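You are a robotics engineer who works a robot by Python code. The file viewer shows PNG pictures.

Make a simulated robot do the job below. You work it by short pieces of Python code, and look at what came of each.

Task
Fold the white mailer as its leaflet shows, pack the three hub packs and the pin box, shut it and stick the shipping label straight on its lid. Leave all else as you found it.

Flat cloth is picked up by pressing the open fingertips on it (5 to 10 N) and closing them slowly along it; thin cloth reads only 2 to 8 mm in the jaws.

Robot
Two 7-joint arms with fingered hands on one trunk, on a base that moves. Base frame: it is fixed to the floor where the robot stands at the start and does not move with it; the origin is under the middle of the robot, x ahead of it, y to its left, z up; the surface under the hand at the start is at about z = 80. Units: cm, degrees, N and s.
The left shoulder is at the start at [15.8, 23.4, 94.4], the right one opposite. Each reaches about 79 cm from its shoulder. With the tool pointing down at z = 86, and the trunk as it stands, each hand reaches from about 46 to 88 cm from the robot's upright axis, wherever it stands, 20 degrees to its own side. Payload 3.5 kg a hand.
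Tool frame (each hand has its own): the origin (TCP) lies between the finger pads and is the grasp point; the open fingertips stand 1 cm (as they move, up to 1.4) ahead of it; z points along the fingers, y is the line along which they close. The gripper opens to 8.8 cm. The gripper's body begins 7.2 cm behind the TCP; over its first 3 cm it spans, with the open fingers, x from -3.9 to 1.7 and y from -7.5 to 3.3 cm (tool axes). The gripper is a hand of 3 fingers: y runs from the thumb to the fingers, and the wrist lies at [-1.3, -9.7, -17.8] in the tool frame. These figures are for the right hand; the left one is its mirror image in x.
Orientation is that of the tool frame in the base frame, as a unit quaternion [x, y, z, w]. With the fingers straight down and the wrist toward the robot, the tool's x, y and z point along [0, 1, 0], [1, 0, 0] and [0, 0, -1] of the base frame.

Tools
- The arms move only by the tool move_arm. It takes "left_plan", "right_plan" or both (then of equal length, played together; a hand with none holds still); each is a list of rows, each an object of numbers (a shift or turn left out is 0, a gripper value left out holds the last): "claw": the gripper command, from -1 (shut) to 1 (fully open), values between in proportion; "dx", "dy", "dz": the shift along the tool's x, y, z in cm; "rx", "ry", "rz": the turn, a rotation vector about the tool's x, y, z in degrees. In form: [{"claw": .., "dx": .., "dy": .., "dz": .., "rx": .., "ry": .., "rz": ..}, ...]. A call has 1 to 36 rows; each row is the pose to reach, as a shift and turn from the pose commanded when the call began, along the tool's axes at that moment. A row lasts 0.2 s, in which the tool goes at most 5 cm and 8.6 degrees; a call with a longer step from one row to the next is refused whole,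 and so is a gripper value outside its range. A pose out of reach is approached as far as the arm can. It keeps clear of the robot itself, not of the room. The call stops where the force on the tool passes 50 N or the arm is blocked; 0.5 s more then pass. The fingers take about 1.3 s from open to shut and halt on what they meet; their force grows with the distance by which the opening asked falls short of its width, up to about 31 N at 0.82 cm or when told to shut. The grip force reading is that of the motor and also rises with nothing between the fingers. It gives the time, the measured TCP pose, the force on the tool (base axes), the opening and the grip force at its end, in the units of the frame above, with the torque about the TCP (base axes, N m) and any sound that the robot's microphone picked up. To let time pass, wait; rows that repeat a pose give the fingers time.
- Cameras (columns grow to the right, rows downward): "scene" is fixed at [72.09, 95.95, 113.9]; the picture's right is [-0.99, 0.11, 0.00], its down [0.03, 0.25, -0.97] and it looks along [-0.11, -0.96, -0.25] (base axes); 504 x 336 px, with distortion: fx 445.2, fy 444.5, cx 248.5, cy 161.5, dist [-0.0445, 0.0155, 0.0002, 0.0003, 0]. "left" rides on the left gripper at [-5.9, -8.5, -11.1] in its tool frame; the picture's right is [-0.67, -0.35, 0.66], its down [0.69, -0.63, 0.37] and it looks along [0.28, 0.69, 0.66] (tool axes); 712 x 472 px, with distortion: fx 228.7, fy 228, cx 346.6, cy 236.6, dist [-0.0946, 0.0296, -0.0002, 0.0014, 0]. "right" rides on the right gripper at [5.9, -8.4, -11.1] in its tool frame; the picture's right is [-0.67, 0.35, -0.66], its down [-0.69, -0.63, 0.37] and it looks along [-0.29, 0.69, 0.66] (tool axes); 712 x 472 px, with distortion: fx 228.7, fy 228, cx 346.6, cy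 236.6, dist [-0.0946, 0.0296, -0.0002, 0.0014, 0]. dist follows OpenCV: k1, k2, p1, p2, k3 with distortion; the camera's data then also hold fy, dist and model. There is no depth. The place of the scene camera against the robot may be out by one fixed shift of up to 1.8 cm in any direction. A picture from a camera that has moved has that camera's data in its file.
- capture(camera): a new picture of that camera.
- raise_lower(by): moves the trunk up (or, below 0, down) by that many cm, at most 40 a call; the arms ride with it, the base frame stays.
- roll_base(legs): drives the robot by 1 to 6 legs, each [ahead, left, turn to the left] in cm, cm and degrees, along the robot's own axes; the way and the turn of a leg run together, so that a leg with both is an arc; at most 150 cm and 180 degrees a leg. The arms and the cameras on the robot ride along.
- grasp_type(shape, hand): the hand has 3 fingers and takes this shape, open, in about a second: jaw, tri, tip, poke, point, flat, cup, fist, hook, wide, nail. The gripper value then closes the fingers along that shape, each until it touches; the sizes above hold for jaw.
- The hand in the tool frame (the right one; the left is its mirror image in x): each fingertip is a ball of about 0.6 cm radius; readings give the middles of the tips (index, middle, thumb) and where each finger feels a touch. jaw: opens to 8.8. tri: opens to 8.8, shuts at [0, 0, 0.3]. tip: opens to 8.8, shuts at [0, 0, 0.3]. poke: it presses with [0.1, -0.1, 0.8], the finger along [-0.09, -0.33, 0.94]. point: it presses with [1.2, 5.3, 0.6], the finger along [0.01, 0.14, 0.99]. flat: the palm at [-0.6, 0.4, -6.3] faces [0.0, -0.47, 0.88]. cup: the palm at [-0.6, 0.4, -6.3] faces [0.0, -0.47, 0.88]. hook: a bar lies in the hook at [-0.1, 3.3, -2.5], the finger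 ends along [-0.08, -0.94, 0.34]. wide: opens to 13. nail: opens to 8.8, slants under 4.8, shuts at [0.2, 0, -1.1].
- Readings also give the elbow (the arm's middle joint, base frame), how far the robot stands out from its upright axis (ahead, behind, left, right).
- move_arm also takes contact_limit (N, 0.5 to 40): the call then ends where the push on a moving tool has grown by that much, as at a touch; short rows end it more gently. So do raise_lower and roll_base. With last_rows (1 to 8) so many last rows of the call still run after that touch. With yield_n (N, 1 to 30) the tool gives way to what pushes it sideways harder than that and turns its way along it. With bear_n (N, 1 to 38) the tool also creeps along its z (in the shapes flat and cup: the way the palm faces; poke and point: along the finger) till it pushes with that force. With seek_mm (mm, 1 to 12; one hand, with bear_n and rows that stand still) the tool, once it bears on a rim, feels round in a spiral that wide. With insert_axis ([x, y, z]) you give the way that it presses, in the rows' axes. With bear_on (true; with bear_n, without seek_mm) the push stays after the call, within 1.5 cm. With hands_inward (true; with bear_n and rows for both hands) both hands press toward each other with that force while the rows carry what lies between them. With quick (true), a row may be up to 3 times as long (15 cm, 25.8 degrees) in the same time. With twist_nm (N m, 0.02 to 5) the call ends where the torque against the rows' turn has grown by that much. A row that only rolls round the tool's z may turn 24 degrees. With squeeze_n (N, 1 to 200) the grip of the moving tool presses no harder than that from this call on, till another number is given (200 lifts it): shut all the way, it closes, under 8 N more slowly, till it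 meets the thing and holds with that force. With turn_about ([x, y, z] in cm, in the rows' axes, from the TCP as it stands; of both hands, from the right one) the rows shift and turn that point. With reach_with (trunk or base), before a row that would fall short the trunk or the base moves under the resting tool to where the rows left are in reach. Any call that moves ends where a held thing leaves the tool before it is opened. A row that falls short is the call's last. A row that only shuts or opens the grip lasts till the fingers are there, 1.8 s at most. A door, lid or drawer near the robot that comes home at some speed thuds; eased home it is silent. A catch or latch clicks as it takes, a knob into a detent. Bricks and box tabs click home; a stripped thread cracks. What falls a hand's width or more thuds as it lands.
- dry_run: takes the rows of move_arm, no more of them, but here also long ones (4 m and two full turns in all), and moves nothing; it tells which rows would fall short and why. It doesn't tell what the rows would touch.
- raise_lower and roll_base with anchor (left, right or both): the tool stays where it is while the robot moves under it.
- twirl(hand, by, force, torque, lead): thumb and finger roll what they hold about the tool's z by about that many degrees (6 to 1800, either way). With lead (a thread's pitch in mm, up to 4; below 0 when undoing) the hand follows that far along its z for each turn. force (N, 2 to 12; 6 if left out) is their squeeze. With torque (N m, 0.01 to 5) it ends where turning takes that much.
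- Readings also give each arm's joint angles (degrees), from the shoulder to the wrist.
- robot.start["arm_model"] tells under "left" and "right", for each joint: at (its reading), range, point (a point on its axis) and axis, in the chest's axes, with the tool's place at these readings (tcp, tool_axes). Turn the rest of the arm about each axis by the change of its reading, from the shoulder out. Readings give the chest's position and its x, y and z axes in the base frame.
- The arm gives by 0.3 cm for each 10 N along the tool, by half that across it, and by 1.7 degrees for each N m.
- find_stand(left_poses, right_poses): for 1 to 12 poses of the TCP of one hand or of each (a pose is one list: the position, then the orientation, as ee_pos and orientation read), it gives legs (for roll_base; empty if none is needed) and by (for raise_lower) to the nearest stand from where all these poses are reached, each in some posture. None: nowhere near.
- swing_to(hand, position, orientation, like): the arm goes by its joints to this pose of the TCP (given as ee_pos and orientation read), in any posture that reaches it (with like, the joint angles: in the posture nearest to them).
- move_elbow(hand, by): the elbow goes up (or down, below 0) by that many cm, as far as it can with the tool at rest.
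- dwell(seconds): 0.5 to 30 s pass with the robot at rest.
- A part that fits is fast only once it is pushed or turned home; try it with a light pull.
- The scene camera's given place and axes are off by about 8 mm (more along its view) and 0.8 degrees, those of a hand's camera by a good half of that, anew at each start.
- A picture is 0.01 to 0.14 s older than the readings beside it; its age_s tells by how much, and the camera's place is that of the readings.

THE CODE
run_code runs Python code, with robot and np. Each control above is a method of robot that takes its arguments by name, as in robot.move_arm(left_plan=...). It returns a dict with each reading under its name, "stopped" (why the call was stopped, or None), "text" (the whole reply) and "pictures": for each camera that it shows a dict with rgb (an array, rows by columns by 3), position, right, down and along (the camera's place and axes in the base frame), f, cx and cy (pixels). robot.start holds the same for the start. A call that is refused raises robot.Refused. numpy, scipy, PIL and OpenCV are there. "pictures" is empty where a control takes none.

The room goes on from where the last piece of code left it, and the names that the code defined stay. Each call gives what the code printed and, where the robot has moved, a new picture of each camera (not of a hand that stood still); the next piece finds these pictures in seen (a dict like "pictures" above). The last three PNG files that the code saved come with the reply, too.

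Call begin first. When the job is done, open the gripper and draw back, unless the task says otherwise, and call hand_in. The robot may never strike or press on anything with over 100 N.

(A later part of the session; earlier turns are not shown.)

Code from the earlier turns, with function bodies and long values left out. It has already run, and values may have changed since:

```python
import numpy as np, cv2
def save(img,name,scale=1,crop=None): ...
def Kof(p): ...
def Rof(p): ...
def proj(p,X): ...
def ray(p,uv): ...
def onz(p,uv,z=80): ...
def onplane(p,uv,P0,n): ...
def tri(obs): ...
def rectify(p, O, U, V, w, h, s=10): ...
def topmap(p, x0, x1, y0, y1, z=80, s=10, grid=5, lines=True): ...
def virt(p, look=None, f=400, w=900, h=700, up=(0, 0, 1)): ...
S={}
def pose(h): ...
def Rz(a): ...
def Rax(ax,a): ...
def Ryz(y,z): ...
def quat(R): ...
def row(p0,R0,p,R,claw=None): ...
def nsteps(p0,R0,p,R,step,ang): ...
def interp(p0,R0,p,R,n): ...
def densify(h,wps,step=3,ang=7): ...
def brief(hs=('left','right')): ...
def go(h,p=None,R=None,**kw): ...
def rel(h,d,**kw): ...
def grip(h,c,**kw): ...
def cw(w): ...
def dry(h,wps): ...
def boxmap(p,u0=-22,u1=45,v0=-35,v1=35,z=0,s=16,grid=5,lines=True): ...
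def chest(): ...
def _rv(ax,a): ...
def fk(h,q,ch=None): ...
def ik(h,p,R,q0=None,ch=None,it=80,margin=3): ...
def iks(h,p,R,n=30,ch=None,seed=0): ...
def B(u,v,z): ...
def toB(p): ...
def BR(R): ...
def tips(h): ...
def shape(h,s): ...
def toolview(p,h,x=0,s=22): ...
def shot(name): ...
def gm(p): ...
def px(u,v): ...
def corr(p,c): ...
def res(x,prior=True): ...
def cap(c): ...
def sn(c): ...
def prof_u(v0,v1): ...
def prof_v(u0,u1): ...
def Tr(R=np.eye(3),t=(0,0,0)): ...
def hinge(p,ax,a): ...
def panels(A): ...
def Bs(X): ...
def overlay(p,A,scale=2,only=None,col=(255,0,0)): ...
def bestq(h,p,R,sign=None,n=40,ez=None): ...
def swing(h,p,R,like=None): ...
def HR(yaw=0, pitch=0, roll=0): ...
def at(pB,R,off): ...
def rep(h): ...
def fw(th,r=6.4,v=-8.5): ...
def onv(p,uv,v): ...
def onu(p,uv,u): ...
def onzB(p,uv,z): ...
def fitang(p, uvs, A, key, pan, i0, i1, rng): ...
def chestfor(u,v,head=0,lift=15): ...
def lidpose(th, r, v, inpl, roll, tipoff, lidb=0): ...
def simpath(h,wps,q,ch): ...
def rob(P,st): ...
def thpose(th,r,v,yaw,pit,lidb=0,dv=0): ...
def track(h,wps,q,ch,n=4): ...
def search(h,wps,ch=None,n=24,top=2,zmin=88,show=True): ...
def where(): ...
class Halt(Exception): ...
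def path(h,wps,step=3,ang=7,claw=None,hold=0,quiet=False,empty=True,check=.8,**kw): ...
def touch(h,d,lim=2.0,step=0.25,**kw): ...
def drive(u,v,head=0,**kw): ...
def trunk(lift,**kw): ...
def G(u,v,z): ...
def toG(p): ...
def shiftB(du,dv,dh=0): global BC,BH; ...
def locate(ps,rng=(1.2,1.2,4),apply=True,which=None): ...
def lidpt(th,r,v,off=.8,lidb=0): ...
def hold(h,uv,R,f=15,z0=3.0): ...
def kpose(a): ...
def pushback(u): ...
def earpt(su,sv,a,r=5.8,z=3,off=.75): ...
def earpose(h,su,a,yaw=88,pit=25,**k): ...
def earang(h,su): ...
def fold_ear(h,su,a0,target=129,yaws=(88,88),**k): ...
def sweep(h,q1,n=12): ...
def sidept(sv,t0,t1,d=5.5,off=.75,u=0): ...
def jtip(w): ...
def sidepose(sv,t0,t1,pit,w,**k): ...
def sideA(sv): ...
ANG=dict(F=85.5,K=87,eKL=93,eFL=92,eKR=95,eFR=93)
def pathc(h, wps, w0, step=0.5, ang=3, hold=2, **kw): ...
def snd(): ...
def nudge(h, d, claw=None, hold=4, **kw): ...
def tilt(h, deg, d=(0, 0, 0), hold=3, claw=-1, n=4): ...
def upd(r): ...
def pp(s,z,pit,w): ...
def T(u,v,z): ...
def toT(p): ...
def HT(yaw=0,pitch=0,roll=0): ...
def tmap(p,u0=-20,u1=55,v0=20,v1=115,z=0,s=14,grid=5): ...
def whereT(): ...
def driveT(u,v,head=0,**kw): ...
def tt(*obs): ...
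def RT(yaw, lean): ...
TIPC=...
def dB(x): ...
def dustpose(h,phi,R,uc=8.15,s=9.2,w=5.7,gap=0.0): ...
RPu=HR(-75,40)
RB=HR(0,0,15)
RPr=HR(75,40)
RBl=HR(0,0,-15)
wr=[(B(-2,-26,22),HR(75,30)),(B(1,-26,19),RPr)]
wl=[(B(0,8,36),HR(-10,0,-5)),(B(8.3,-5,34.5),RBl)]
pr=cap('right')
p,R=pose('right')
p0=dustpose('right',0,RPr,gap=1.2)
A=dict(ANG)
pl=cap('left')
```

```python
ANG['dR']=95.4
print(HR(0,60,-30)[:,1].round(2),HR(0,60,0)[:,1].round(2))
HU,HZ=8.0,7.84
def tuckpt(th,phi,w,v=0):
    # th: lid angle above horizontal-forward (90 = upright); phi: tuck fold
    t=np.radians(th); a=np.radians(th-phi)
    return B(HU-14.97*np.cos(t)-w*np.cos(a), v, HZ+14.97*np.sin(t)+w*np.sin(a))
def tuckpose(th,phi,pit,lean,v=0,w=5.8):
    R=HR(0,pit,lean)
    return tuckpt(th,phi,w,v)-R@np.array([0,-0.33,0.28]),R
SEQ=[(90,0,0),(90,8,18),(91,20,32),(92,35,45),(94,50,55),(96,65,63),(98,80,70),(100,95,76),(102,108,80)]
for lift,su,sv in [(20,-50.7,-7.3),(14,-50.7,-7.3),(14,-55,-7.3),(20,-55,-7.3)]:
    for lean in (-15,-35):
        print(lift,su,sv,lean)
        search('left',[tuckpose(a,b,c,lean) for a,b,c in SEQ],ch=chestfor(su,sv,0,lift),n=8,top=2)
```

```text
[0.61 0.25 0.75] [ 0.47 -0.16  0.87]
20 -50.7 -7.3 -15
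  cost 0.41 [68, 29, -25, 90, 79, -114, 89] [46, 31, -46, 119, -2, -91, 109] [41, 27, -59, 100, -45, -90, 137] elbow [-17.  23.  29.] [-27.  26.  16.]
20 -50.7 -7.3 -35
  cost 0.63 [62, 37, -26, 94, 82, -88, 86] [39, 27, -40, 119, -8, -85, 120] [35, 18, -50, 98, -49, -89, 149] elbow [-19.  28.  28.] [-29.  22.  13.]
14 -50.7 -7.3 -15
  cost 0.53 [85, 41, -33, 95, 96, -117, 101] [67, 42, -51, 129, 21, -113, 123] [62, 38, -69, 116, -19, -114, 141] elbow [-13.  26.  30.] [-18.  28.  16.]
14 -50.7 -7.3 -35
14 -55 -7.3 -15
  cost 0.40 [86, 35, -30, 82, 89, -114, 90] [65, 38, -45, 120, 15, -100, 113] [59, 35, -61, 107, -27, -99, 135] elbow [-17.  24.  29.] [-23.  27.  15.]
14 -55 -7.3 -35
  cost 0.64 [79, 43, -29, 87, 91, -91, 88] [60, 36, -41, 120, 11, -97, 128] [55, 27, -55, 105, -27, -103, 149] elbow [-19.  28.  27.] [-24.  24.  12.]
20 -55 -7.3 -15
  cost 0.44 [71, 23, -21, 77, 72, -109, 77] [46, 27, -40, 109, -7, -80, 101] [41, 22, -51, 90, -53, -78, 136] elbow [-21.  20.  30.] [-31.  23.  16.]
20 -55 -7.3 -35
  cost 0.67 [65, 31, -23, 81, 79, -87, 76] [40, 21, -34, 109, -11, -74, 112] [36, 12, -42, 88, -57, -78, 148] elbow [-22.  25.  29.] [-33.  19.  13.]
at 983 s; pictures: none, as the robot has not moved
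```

```python
def HP(pit,lean): return HR(0,pit,0)@HR(0,0,0).T@HR(0,0,lean)
print(HP(60,-30)[:,1].round(2),HP(60,0)[:,1].round(2),HP(60,-30)[:,2].round(2))
def tuckpose(th,phi,pit,lean,v=0,w=5.8):
    R=HP(pit,lean)
    return tuckpt(th,phi,w,v)-R@np.array([0,-0.33,0.28]),R
for lift,su,sv in [(20,-50.7,-7.3),(20,-55,-7.3),(20,-52,3)]:
    for lean in (-15,-35):
        print(lift,su,sv,lean)
        search('left',[tuckpose(a,b,c,lean) for a,b,c in SEQ],ch=chestfor(su,sv,0,lift),n=8,top=2)
p,R=tuckpose(*SEQ[-1],-25); print(toB(p),toB(p+R@np.array([1.3,-9.7,-17.8])),toB(p+R@np.array([-5.9,-8.5,-11.1])))
```

```text
[ 0.47 -0.16  0.87] [ 0.47 -0.16  0.87] [ 0.55 -0.71 -0.43]
20 -50.7 -7.3 -15
  cost 0.35 [68, 29, -25, 90, 79, -114, 89] [40, 34, -39, 120, -3, -68, 89] [30, 30, -45, 103, -70, -51, 126] elbow [-17.  23.  29.] [-31.  28.  14.]
20 -50.7 -7.3 -35
  cost 3.35 [128, 51, -132, 94, -65, 9, -117] [113, 50, -134, 117, -9, -87, -163] [91, 41, -128, 99, -20, -113, -160] elbow [-22.  26.  57.] [-16.  26.  39.]
  cost 0.74 [87, 58, -70, 95, 90, -52, 89] [47, 52, -50, 117, -16, -43, 119] [34, 39, -47, 98, -91, -41, 162] elbow [-20.  33.  42.] [-30.  32.  18.]
20 -55 -7.3 -15
  cost 0.45 [71, 23, -21, 77, 72, -109, 77] [41, 28, -33, 111, -4, -59, 80] [30, 20, -34, 93, -84, -37, 128] elbow [-21.  20.  30.] [-35.  24.  13.]
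20 -55 -7.3 -35
  cost 3.17 [116, 51, -117, 81, -66, 21, -131] [113, 46, -136, 107, -12, -80, -159] [92, 38, -129, 88, -21, -107, -156] elbow [-24.  27.  52.] [-20.  25.  39.]
  cost 1.37 [70, -11, 35, 81, 42, -117, 51] [32, -15, 14, 106, 51, -54, -11] [26, -11, 12, 87, 116, -41, -89] elbow [-24.   6.  26.] [-39.  10.  11.]
20 -52 3 -15
  cost 0.30 [74, 10, -22, 76, 64, -114, 87] [53, 22, -50, 107, -7, -77, 98] [48, 21, -63, 90, -55, -71, 130] elbow [-18.  23.  30.] [-25.  32.  18.]
20 -52 3 -35
  cost 3.26 [131, 31, -136, 84, -47, 6, -118] [121, 26, -137, 107, 12, -93, -153] [100, 19, -136, 88, 6, -121, -152] elbow [-21.  26.  57.] [-16.  24.  40.]
  cost 0.69 [90, 41, -68, 84, 83, -59, 98] [62, 39, -64, 108, -14, -58, 127] [54, 31, -70, 89, -66, -60, 156] elbow [-17.  35.  41.] [-23.  36.  22.]
[ 5.15160402  0.11833311 22.24565709] [-11.87891929   8.8191383   15.39895971] [-8.68715435 -0.53782012 16.05467737]
at 983 s; pictures: none, as the robot has not moved
```

```python
go('right',B(-2,-27,22),RPr,step=2)
nudge('left',(0,0,0.3))
grip('left',cw(3.5))
p,R=tuckpose(90,0,0,-15)
path('left',[(B(8.3,-6.3,28.9),RBl),(p,R)],step=1,check=1.5)
grip('left',-1,squeeze_n=20)
print(S['left_touch'],toB(pose('left')[0]))
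def seqi(x):
    s=np.array(SEQ,float); return np.interp(x,s[:,1],s[:,0]),x,np.interp(x,s[:,1],s[:,2])
for grp in [(4,8,14,20),(27,35,42,50)]:
    path('left',[tuckpose(*seqi(x),-15) for x in grp],step=0.6,ang=3,hold=3,empty=False)
    print(S['left_mean force'],S['left_touch'])
A=dict(ANG); A['tuck']=50; A['lid']=3+90-94
save(overlay(cap('right'),A,2),'r.png')
```

```text
right p [ 39.55 -60.27 101.99] y [0.42 0.64 0.64] z [ 0.36  0.53 -0.77] F [0.2, 0.7, -0.1] w 0.0 ff 12.0 q [30, 52, -7, 98, 140, -75, -37] stop None
left tips(B) [[8.41, -7.86, 24.95], [8.63, -6.43, 24.58], [7.58, -7.36, 24.97]] F(B) [ 0.   0.9 -2.9] touch ['left_touch: [[-0.54, -0.1, 0.3], [0.84, -0.1, 0.28], [0.03, -0.39, 0.22]]']
   w 0.0 ff 25.7 [] None
left p [ 55.45 -44.61 105.18] y [ 0.95 -0.32  0.  ] z [-0.08 -0.24 -0.97] F [0.1, -0.3, 0.4] w 3.54 ff 0.0 q [89, 38, -63, 89, 83, -86, 102] stop None
left p [ 57.84 -37.66 108.91] y [ 0.95 -0.32 -0.  ] z [-0.09 -0.25 -0.96] F [-0.5, -0.1, -0.1] w 3.54 ff 0.1 q [88, 50, -59, 94, 91, -87, 95] stop None
left p [ 57.84 -37.62 108.91] y [ 0.95 -0.32 -0.  ] z [-0.09 -0.25 -0.96] F [0.1, -0.3, 0.0] w 0.0 ff 19.9 q [88, 50, -59, 94, 91, -87, 95] stop None
[[-0.52, -0.22, 0.31], [0.93, 0.0, 0.43], [0.0, -0.38, 0.29]] [ 8.27829456  0.14259348 28.91      ]
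left p [ 56.04 -36.99 108.79] y [ 0.81 -0.27  0.53] z [ 0.4  -0.4  -0.82] F [-0.6, 1.7, 4.3] w 0.0 ff 20.2 q [75, 54, -59, 119, 45, -84, 113] stop None
[-0.5, 1.44, 3.31] [[-0.57, 0.38, -0.96], [0.86, -0.16, 0.2], [-0.11, -0.4, 0.27]]
left p [ 54.59 -36.63 107.42] y [ 0.54 -0.18  0.82] z [ 0.67 -0.5  -0.55] F [-0.2, 3.3, 6.6] w 0.0 ff 20.1 q [63, 51, -64, 124, 4, -84, 121] stop None
[-0.42, 3.48, 7.64] [[-0.54, 0.05, 0.28], [0.88, -0.16, 0.28], [-0.03, -0.38, 0.31]]
at 1004 s; pictures: scene, right, left, r.png
```

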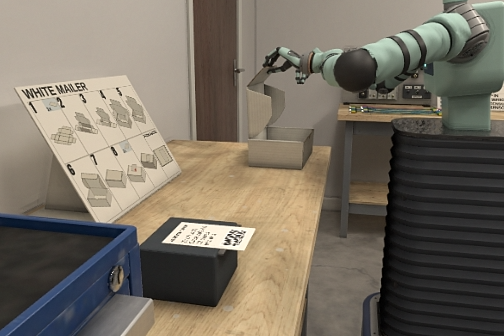

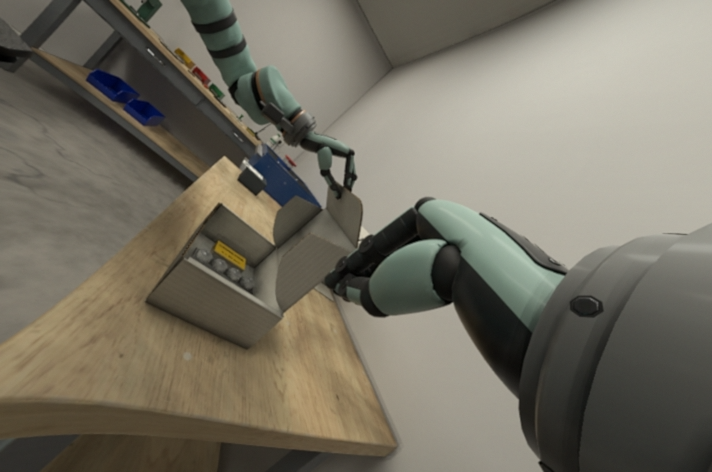

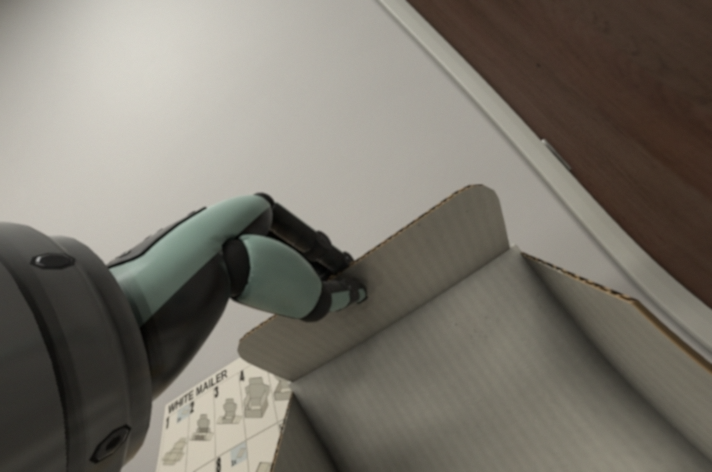

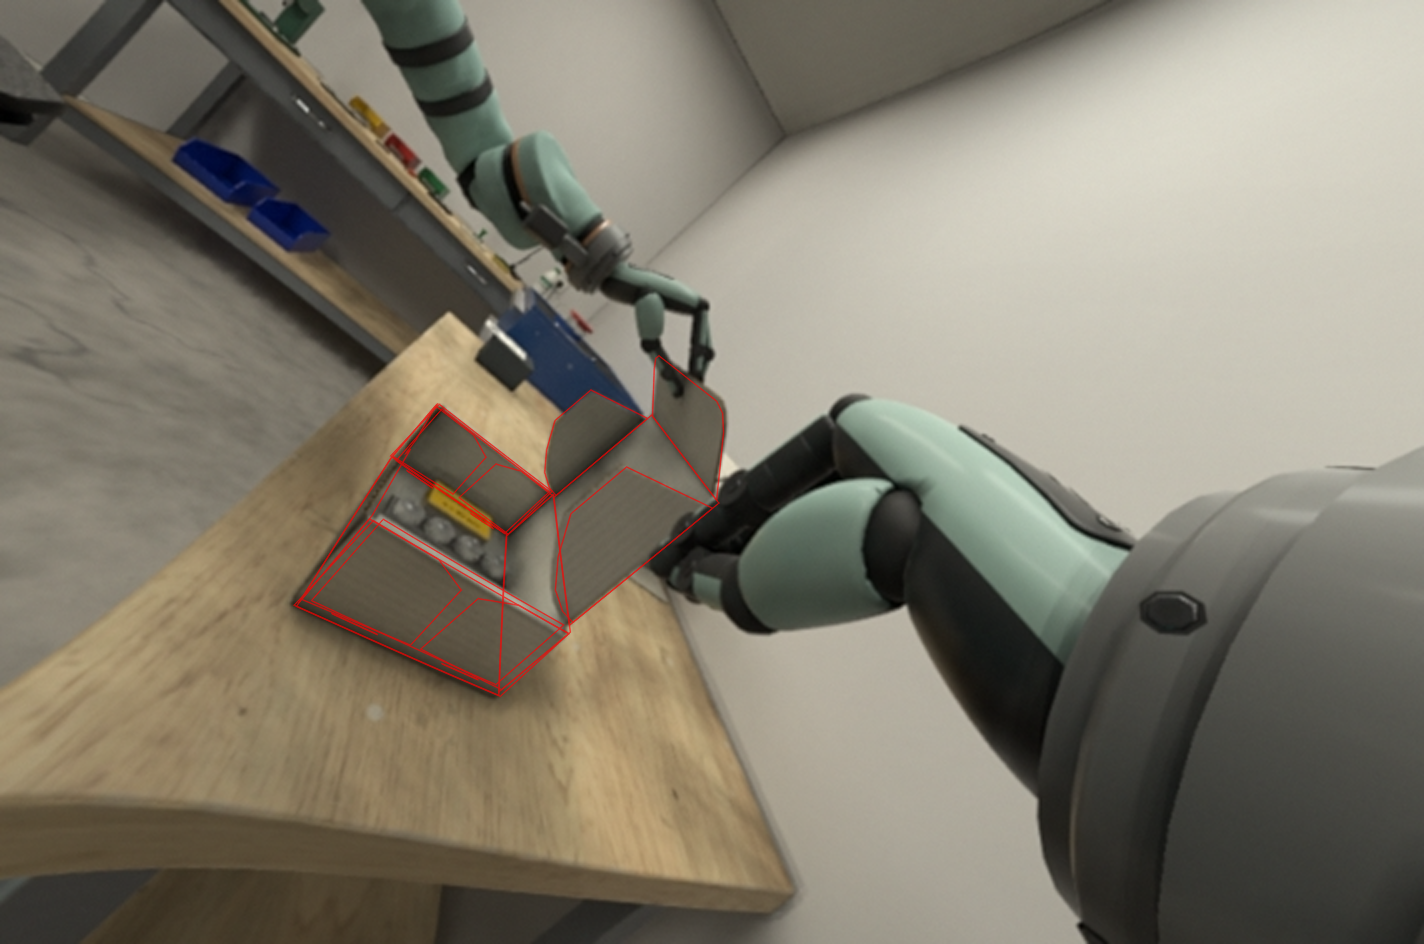

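```python
for grp in [(58,65,72,80),(88,95,102,108)]:
    path('left',[tuckpose(*seqi(x),-15) for x in grp],step=0.6,ang=3,hold=3,empty=False)
    print(S['left_mean force'],S['left_touch'])
A['tuck']=108; A['lid']=3+90-102
save(overlay(cap('right'),A,2),'r.png')
ps=cap('scene'); save(ps['rgb'][20:190,200:400],'s.png',5)
```

```text
left p [ 54.13 -36.52 104.7 ] y [ 0.32 -0.11  0.94] z [ 0.78 -0.54 -0.33] F [-0.3, 2.8, 5.0] w 0.0 ff 20.1 q [57, 48, -71, 118, -25, -83, 131] stop None
[-0.46, 2.21, 5.36] [[-0.63, -0.21, 0.39], [0.77, -0.12, 0.45], [-0.04, -0.57, 0.36]]
left p [ 54.84 -36.83 102.43] y [ 0.16 -0.05  0.99] z [ 0.82 -0.55 -0.16] F [-0.3, -0.3, 7.0] w 0.0 ff 19.8 q [55, 44, -75, 108, -42, -85, 142] stop None
[-0.36, -0.1, 6.53] [[-0.7, -0.21, 0.34], [1.22, 0.03, 0.72], [0.03, -0.68, 0.02]]
at 1013 s; pictures: scene, left, r.png, s.png
```

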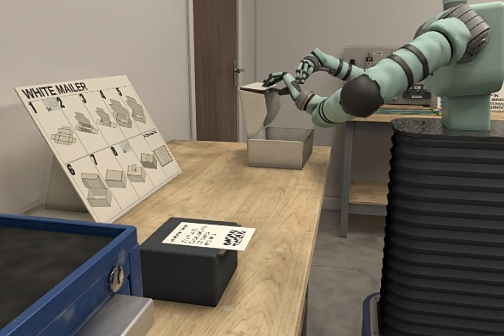

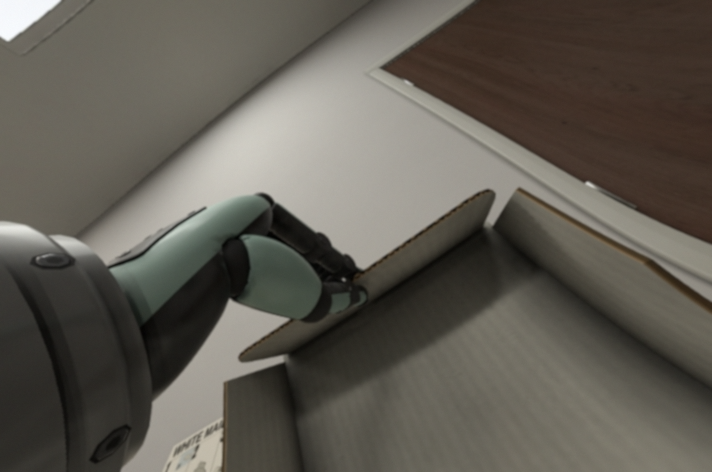

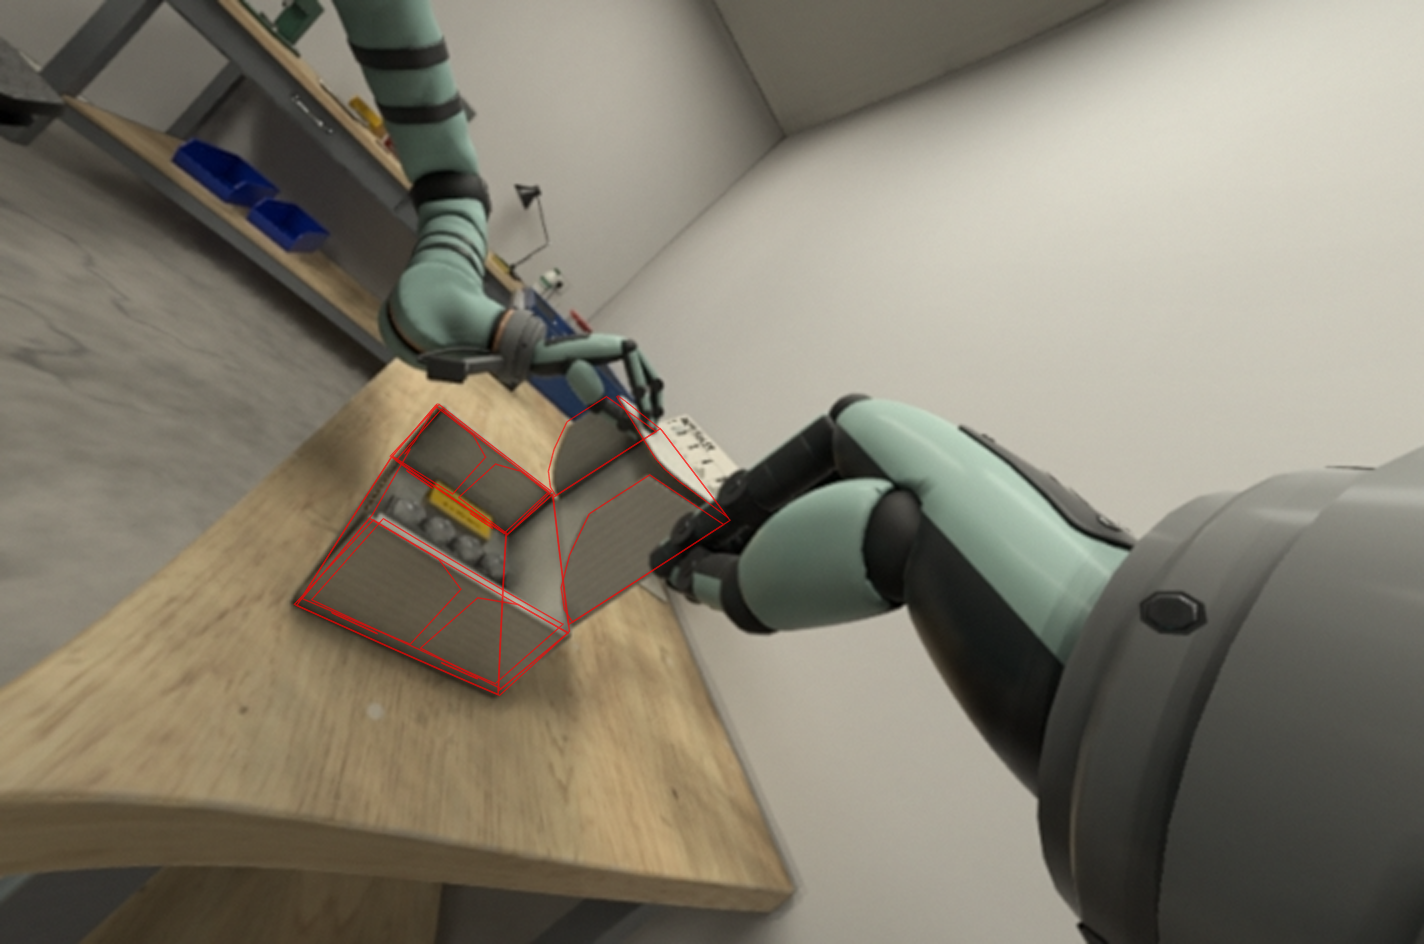

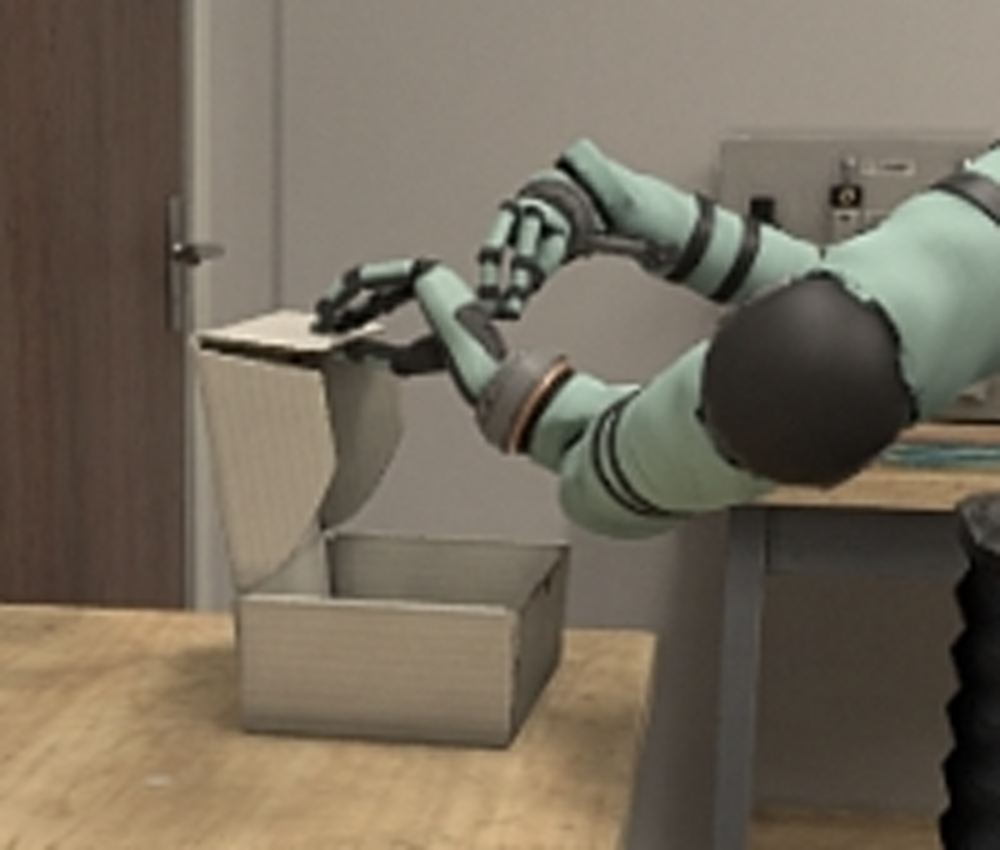

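```python
path('left',[tuckpose(102,113,81,-15)],step=0.4,ang=3,hold=3,empty=False)
path('left',[tuckpose(*a,-15) for a in [(101,105,80),(98,95,78),(95,85,75),(92,74,70)]],step=0.6,ang=3,hold=3,empty=False)
print(S['left_mean force'])
grip('left',cw(3.5))
p,R=tuckpose(92,74,70,-15)
path('left',[(p-R[:,2]*5,R)],step=1,check=1.5)
A['tuck']=73; A['lid']=3+90-92
save(overlay(cap('right'),A,2),'r.png')
ps=cap('scene'); save(ps['rgb'][20:190,200:400],'s.png',5)
```

```text
left p [ 54.85 -36.72 101.78] y [ 0.14 -0.05  0.99] z [ 0.82 -0.55 -0.15] F [0.0, -1.5, 9.8] w 0.0 ff 19.6 q [54, 44, -75, 106, -44, -86, 143] stop None
left p [ 52.95 -35.84 104.68] y [ 0.34 -0.11  0.93] z [ 0.77 -0.53 -0.34] F [0.1, -2.1, -1.6] w 0.0 ff 19.8 q [55, 49, -70, 121, -24, -85, 130] stop None
[-0.04, -1.56, 0.16]
left p [ 52.94 -35.81 104.64] y [ 0.34 -0.11  0.94] z [ 0.77 -0.53 -0.34] F [0.2, 0.0, 0.1] w 3.47 ff 0.1 q [55, 49, -70, 121, -24, -85, 130] stop None
left p [ 48.65 -33.24 106.59] y [ 0.32 -0.11  0.94] z [ 0.78 -0.53 -0.33] F [-1.5, 0.1, 0.0] w 3.46 ff 0.1 q [52, 52, -68, 133, -22, -91, 125] stop None
at 1025 s; pictures: scene, left, r.png, s.png
```

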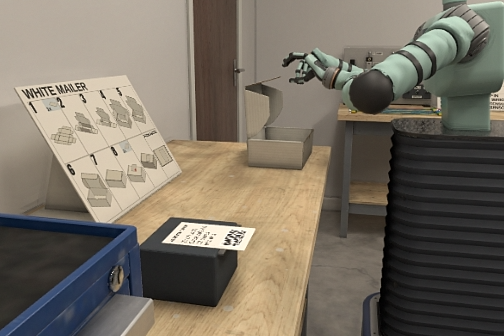

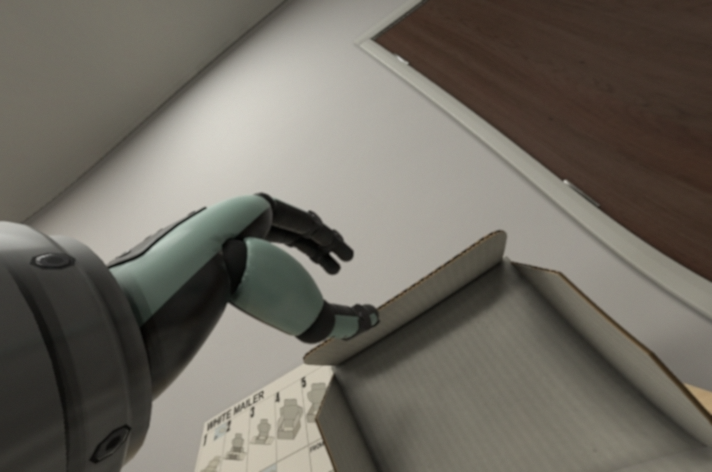

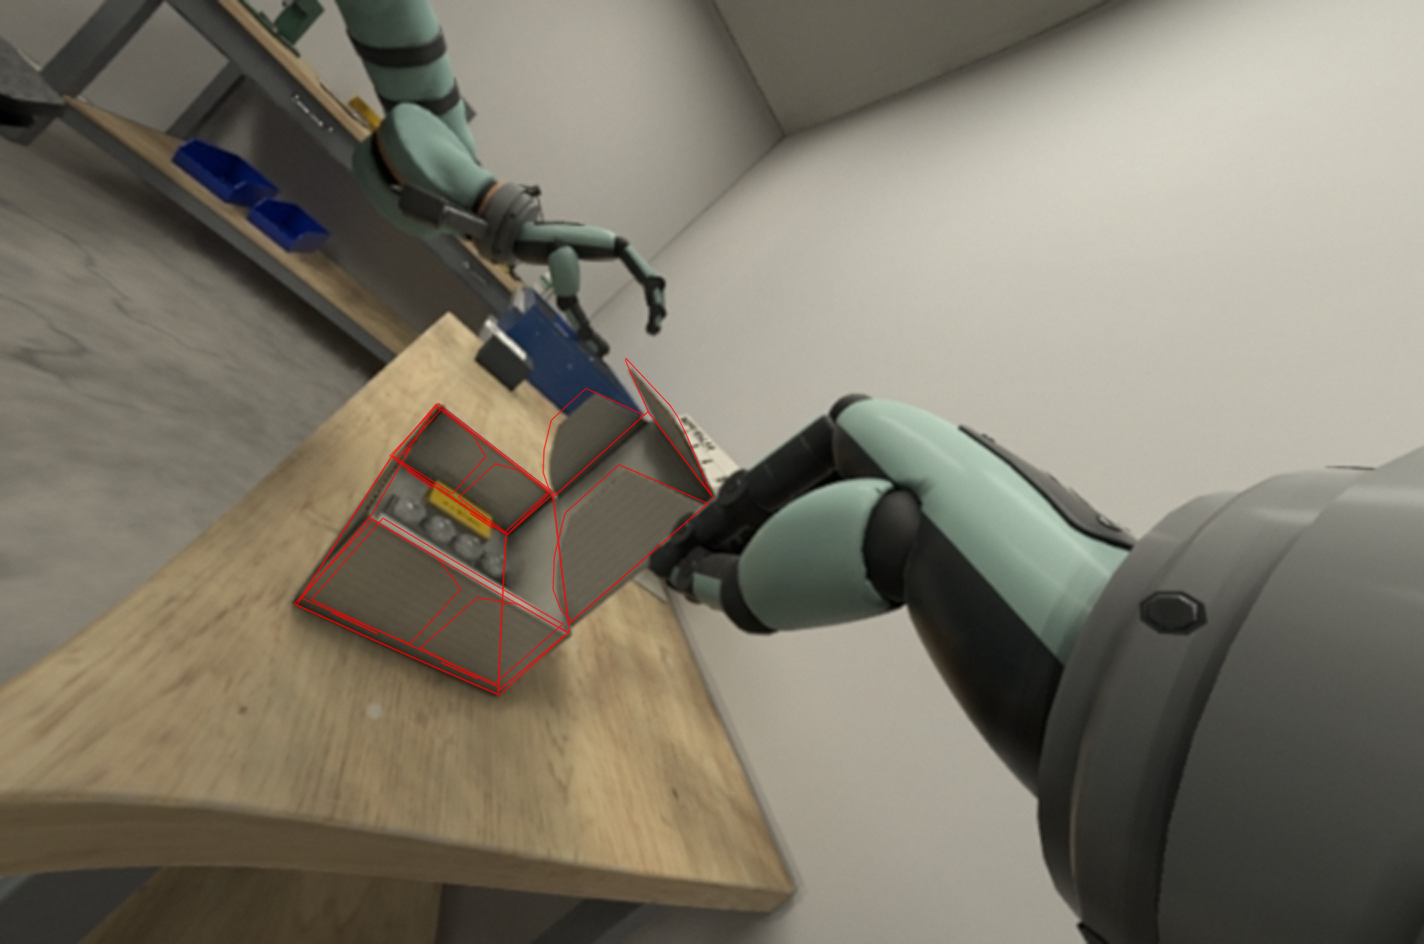

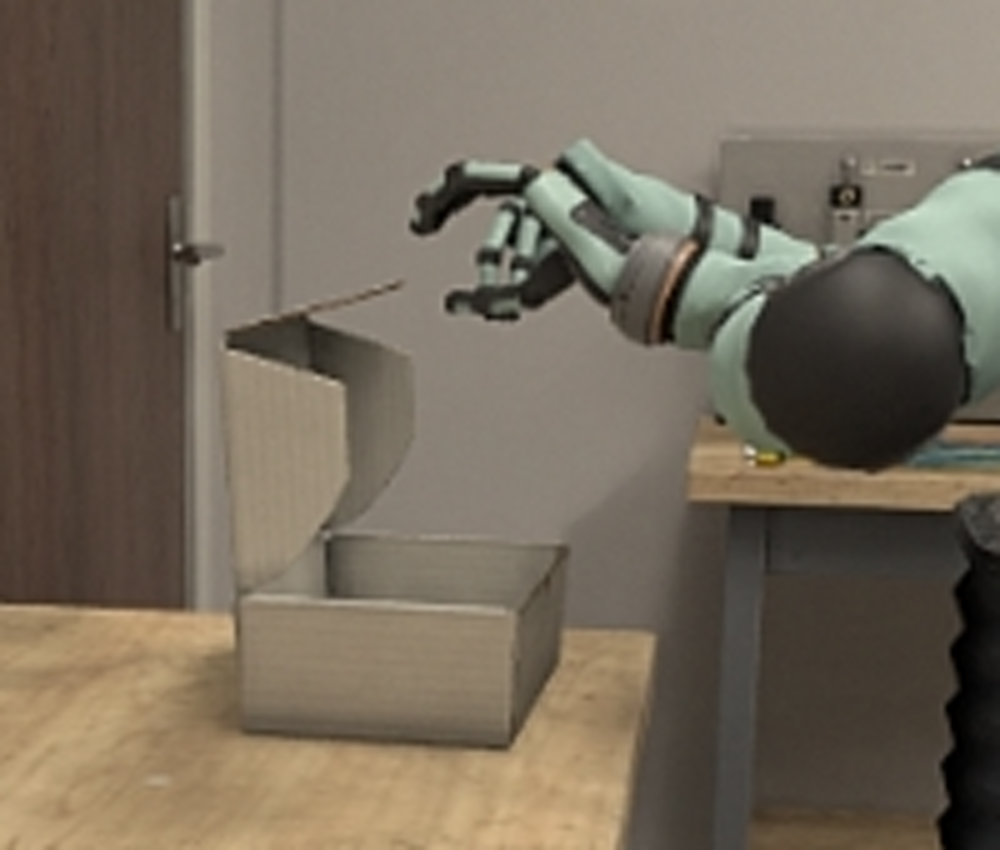

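```python
ANG.update(tuck=77,lid=3+90-94.5)
save(overlay(cap('left'),ANG,2),'l.png'); save(overlay(cap('right'),ANG,2),'r.png')
def surfpose(h,R,c,n,gap=0.0):
    # TCP so that the closed tip cluster touches the surface at c (normal n, board half thickness incl.)
    tp=TIPC[h]@R.T
    d=tp@n; wt=np.exp(-(d-d.min())/0.25); wt/=wt.sum()
    tc=wt@tp
    return c-(tc-n*(tc@n))+n*(0.75+gap-d.min())
def lidpose(th,s,v,R,h='right',gap=0.0):
    t=np.radians(th)
    c=B(HU-s*np.cos(t),v,HZ+s*np.sin(t)); n=dB((np.sin(t),0,np.cos(t)))
    return surfpose(h,R,c,n,gap),R
def flappose(th,phi,w,v,R,h='left',gap=0.0):
    a=np.radians(th-phi)
    n=dB((np.sin(a),0,np.cos(a)))
    return surfpose(h,R,tuckpt(th,phi,w,v),n,gap),R
RA=HR(85,40); RF=HR(-55,40)
for lift,su,sv in [(20,-50.7,-7.3),(16,-49,-3),(14,-49,0)]:
    ch=chestfor(su,sv,0,lift); print(lift,su,sv)
    search('right',[lidpose(95,13,-9.3,RA),lidpose(60,13,-8,RA),lidpose(30,12,-6,RA),lidpose(0,13.5,-3,RA)],ch=ch,n=8,top=2)
    search('left',[flappose(30,70,5.2,5,RF),flappose(30,108,5.2,5,RF)],ch=ch,n=8,top=2)
```

```text
20 -50.7 -7.3
  cost 0.33 [83, 36, -86, 48, -17, 65, 63] [71, 48, -82, 87, -10, 33, 64] [63, 42, -81, 89, -10, 26, 60] elbow [-16. -39.  36.] [-20. -44.  27.]
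  cost 0.64 [65, 24, -28, 47, 140, -80, -54] [43, 29, -33, 86, 124, -60, -47] [36, 25, -37, 88, 117, -55, -52] elbow [-18. -36.  27.] [-28. -40.  15.]
  cost 1.67 [95, 67, -137, 126, 89, 56, -41] [92, 63, -135, 118, 87, 57, -36] [92, 63, -135, 118, 87, 57, -36] elbow [-23.  37.  44.] [-22.  36.  42.]
  cost 1.23 [24, 70, -48, 126, 10, -4, 51] [28, 66, -52, 119, 8, 0, 49] [28, 66, -52, 119, 8, 0, 49] elbow [-37.  43.  27.] [-35.  42.  26.]
16 -49 -3
  cost 0.79 [105, 51, -115, 70, 15, 63, 48] [96, 61, -109, 103, 29, 37, 34] [84, 57, -102, 107, 36, 27, 24] elbow [-14. -39.  40.] [-16. -44.  32.]
  cost 0.68 [63, 37, -27, 69, 141, -78, -43] [43, 41, -29, 102, 125, -59, -38] [35, 36, -33, 106, 116, -53, -42] elbow [-16. -38.  22.] [-27. -42.  11.]
  cost 3.29 [21, 61, -35, 140, -156, 27, -161] [24, 60, -39, 133, -153, 21, -163] [24, 60, -39, 133, -153, 21, -163] elbow [-35.  46.  18.] [-33.  45.  17.]
  cost 1.81 [31, 70, -48, 140, 9, -23, 63] [28, 64, -44, 133, 26, -19, 41] [28, 64, -44, 133, 26, -19, 41] elbow [-32.  47.  23.] [-32.  46.  19.]
14 -49 0
  cost 0.69 [106, 59, -110, 74, 7, 64, 54] [97, 70, -105, 108, 19, 37, 43] [85, 65, -98, 113, 26, 26, 33] elbow [-15. -39.  38.] [-18. -44.  31.]
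  cost 0.78 [64, 43, -26, 73, 145, -79, -40] [43, 47, -26, 106, 130, -60, -36] [36, 43, -30, 111, 120, -53, -40] elbow [-16. -38.  20.] [-26. -42.  11.]
at 1028 s; pictures: l.png, r.png
```

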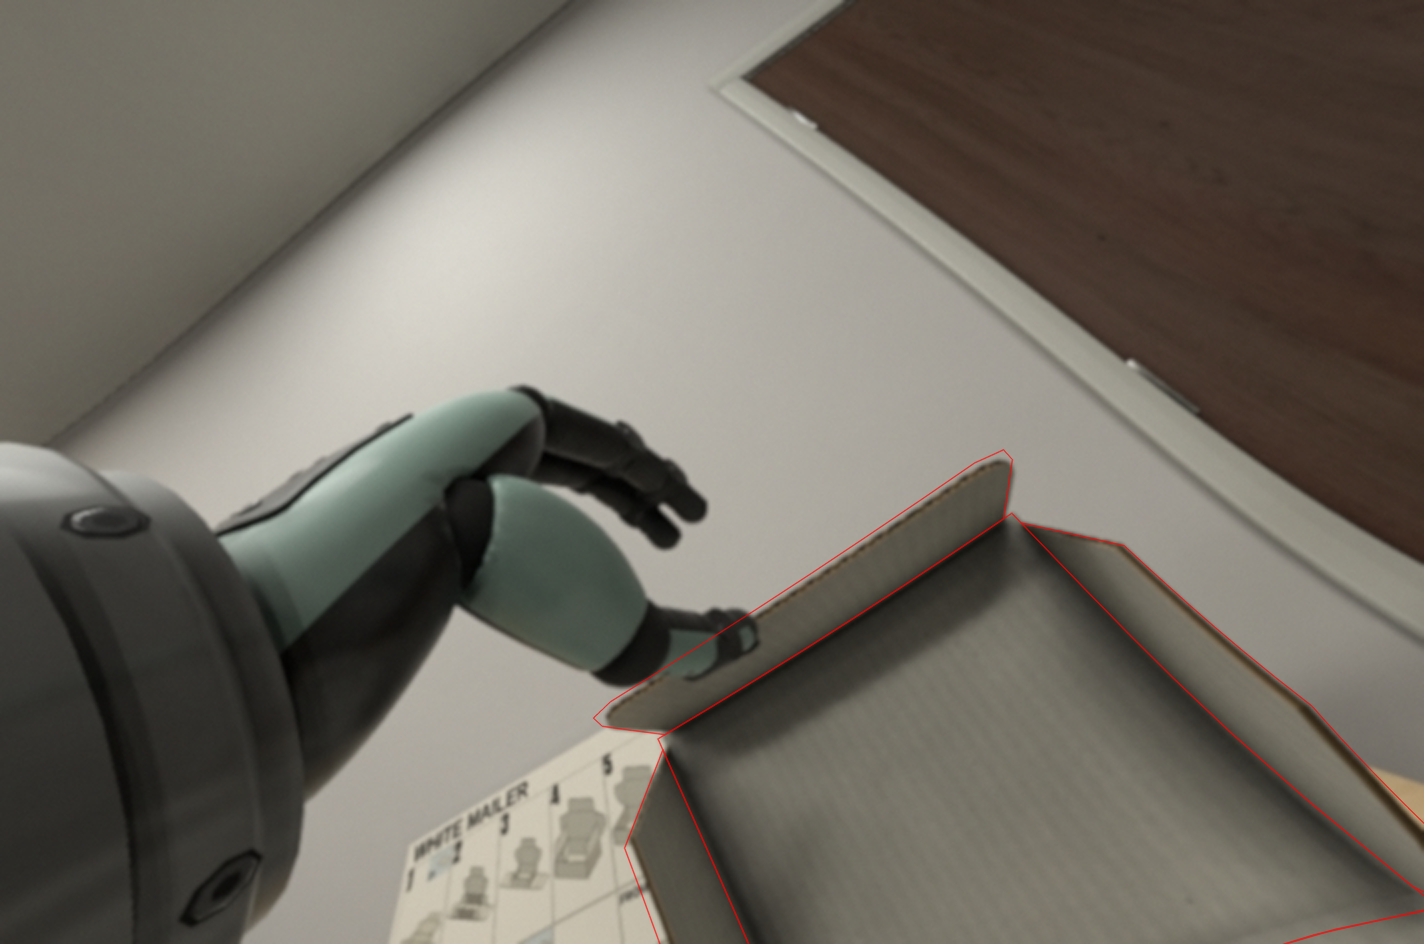

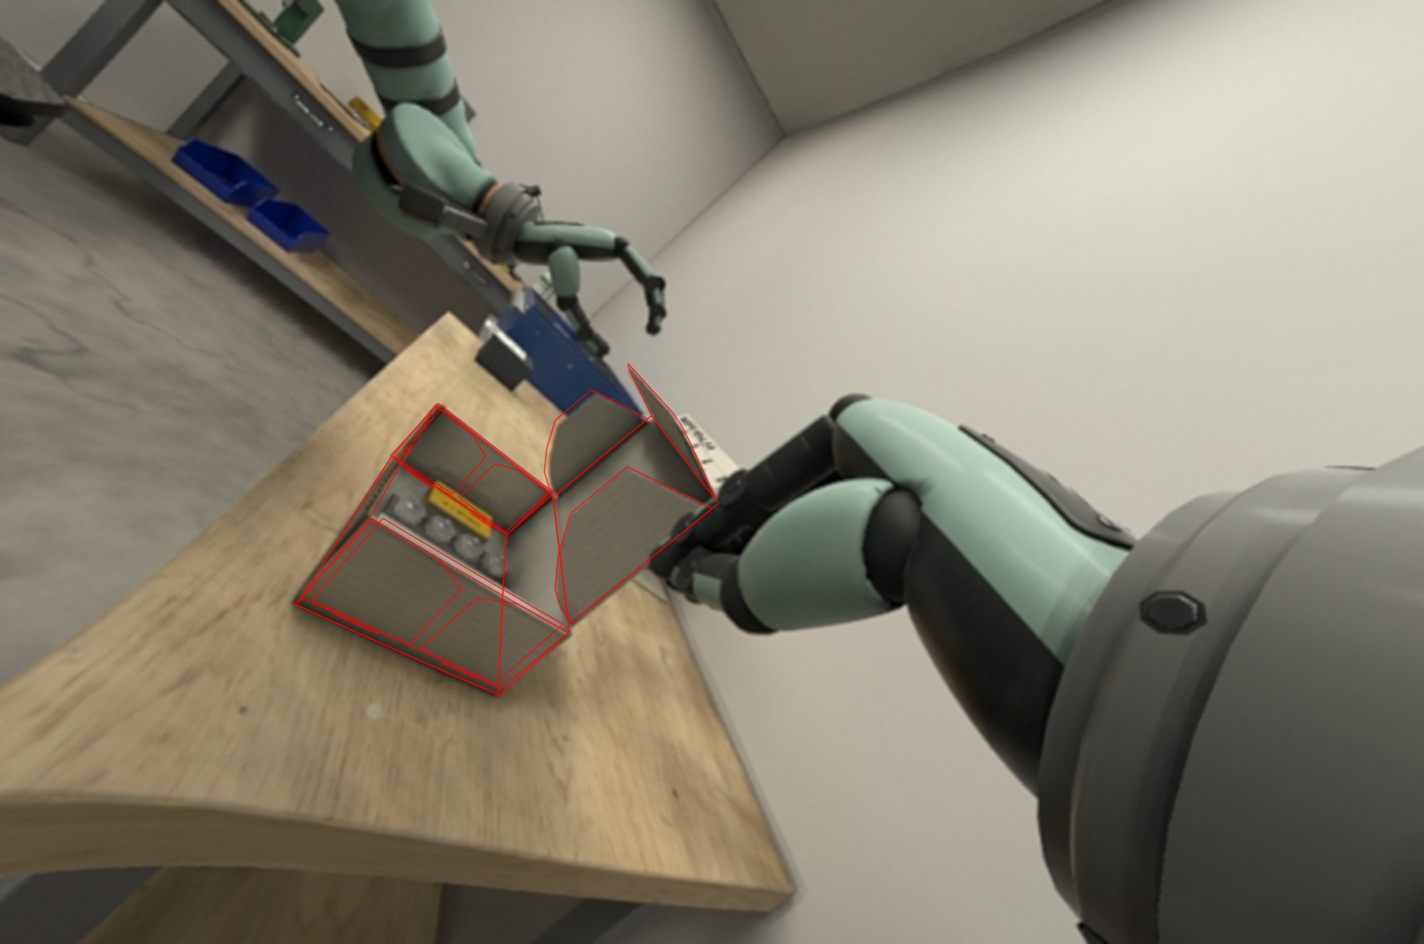

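```python
ch=chestfor(-50.7,-7.3,0,20)
for yaw,pit,lean in [(-70,10,10),(-70,20,10),(-80,20,15),(-60,15,0),(-80,30,10)]:
    Rv=HR(0,lean,0)@HR(0,0,0).T
    RF=Rv@HR(yaw,pit); print(yaw,pit,lean)
    search('left',[flappose(30,76,5.2,5,RF),flappose(30,108,5.2,5,RF)],ch=ch,n=8,top=2)
```

```text
-70 10 10
  cost 2.59 [19, -11, 14, 125, 161, 143, 63] [21, -14, 18, 119, 158, 141, 57] [21, -14, 18, 119, 158, 141, 57] elbow [-38.  11.   9.] [-36.   9.  10.]
  cost 0.64 [18, 33, -12, 125, 88, -90, -5] [19, 30, -13, 119, 87, -88, -10] [19, 30, -13, 119, 87, -88, -10] elbow [-37.  32.  13.] [-36.  31.  13.]
-70 20 10
  cost 1.90 [85, 76, -110, 125, 106, 10, -45] [73, 74, -97, 119, 87, 3, -25] [73, 74, -97, 119, 87, 3, -25] elbow [-27.  40.  42.] [-27.  40.  39.]
  cost 0.25 [33, 68, -46, 125, 87, -30, -19] [35, 65, -48, 118, 92, -30, -26] [35, 65, -48, 118, 92, -30, -26] elbow [-34.  43.  28.] [-33.  41.  27.]
-80 20 15
  cost 1.99 [90, 74, -117, 122, 56, 13, -4] [90, 69, -119, 115, 53, 18, -3] [90, 69, -119, 115, 53, 18, -3] elbow [-26.  39.  44.] [-24.  38.  43.]
  cost 0.19 [41, 72, -55, 122, 107, -27, -46] [40, 67, -54, 115, 112, -30, -52] [40, 67, -54, 115, 112, -30, -52] elbow [-32.  43.  31.] [-31.  42.  29.]
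-60 15 0
  cost 2.54 [60, 75, -74, 127, -129, 26, -168] [66, 72, -83, 121, -126, 20, -166] [66, 72, -83, 121, -126, 20, -166] elbow [-29.  42.  36.] [-27.  41.  37.]
  cost 1.97 [91, 74, -112, 127, 10, -12, 81] [88, 70, -111, 121, 9, -9, 81] [88, 70, -111, 121, 9, -9, 81] elbow [-26.  39.  44.] [-24.  38.  43.]
-80 30 10
  cost 1.19 [94, 70, -127, 116, 48, 35, -3] [92, 66, -127, 108, 46, 38, -2] [92, 66, -127, 108, 46, 38, -2] elbow [-24.  38.  44.] [-23.  36.  43.]
  cost 0.44 [24, 60, -33, 115, 124, -44, -57] [26, 56, -34, 108, 126, -47, -61] [26, 56, -34, 108, 126, -47, -61] elbow [-36.  41.  23.] [-35.  40.  22.]
at 1028 s; pictures: none, as the robot has not moved
```

```python
RF=HR(0,10,0)@HR(0,0,0).T@HR(-75,15)
wl=[(B(-3,6,30),HP(40,-15)),(B(-4,14,28),HR(-35,15)),(B(-9,17,19),RF)]
print(dry('left',wl+[flappose(30,76,5.2,5,RF,gap=2),flappose(30,108,5.2,5,RF)]))
path('left',wl,claw=-1,squeeze_n=12)
p0,_=lidpose(95,13,-9.3,RA,gap=1.0)
print(dry('right',[(p0+dB((0,-6,0)),RA),(p0,RA)]))
path('right',[(p0+dB((-2,-12,1)),RA),(p0+dB((0,-5,0)),RA)],step=2)
path('right',[(p0,RA)],step=1,contact_limit=3)
path('right',[lidpose(t,13,v,RA) for t,v in [(94,-9.3),(88,-9.3),(80,-9.2),(72,-9),(66,-8.5),(60,-8)]],step=0.6,hold=3)
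print(S['right_mean force'])
A=dict(ANG); A['lid']=93-60
save(overlay(cap('left'),A,2),'l.png'); save(overlay(cap('right'),A,2),'r.png')
```

```text
every row is in reach
left fingertips at the last pose, as now bent (base frame): [[43.5, -30.0, 90.8], [45.0, -30.1, 91.1], [44.6, -25.5, 89.6]]
left p [ 47.1  -16.25  98.98] y [-0.11 -0.95  0.3 ] z [ 0.13 -0.31 -0.94] F [1.0, 0.1, 0.3] w 0.0 ff 12.3 q [25, 87, -23, 120, 136, -48, -47] stop None
every row is in reach
right fingertips at the last pose, as now bent (base frame): [[57.3, -47.3, 100.9], [58.6, -47.9, 101.1], [57.9, -47.6, 101.1]]
right p [ 55.91 -52.5  101.18] y [0.3  0.7  0.65] z [ 0.26  0.59 -0.76] F [-0.6, 0.6, -0.3] w 0.0 ff 11.9 q [64, 28, -20, 49, 140, -89, -50] stop None
right p [ 57.79 -47.54 100.77] y [0.31 0.7  0.64] z [ 0.25  0.59 -0.77] F [-0.2, 0.8, -0.1] w 0.0 ff 12.2 q [66, 23, -22, 48, 135, -84, -50] stop None
right p [ 49.89 -43.82  99.76] y [0.3  0.71 0.64] z [ 0.26  0.58 -0.77] F [0.6, 0.1, 1.1] w 0.0 ff 12.3 q [50, 30, -26, 83, 127, -70, -39] stop None
[1.58, -0.53, 1.4]
at 1050 s; pictures: scene, right, left, l.png, r.png
```

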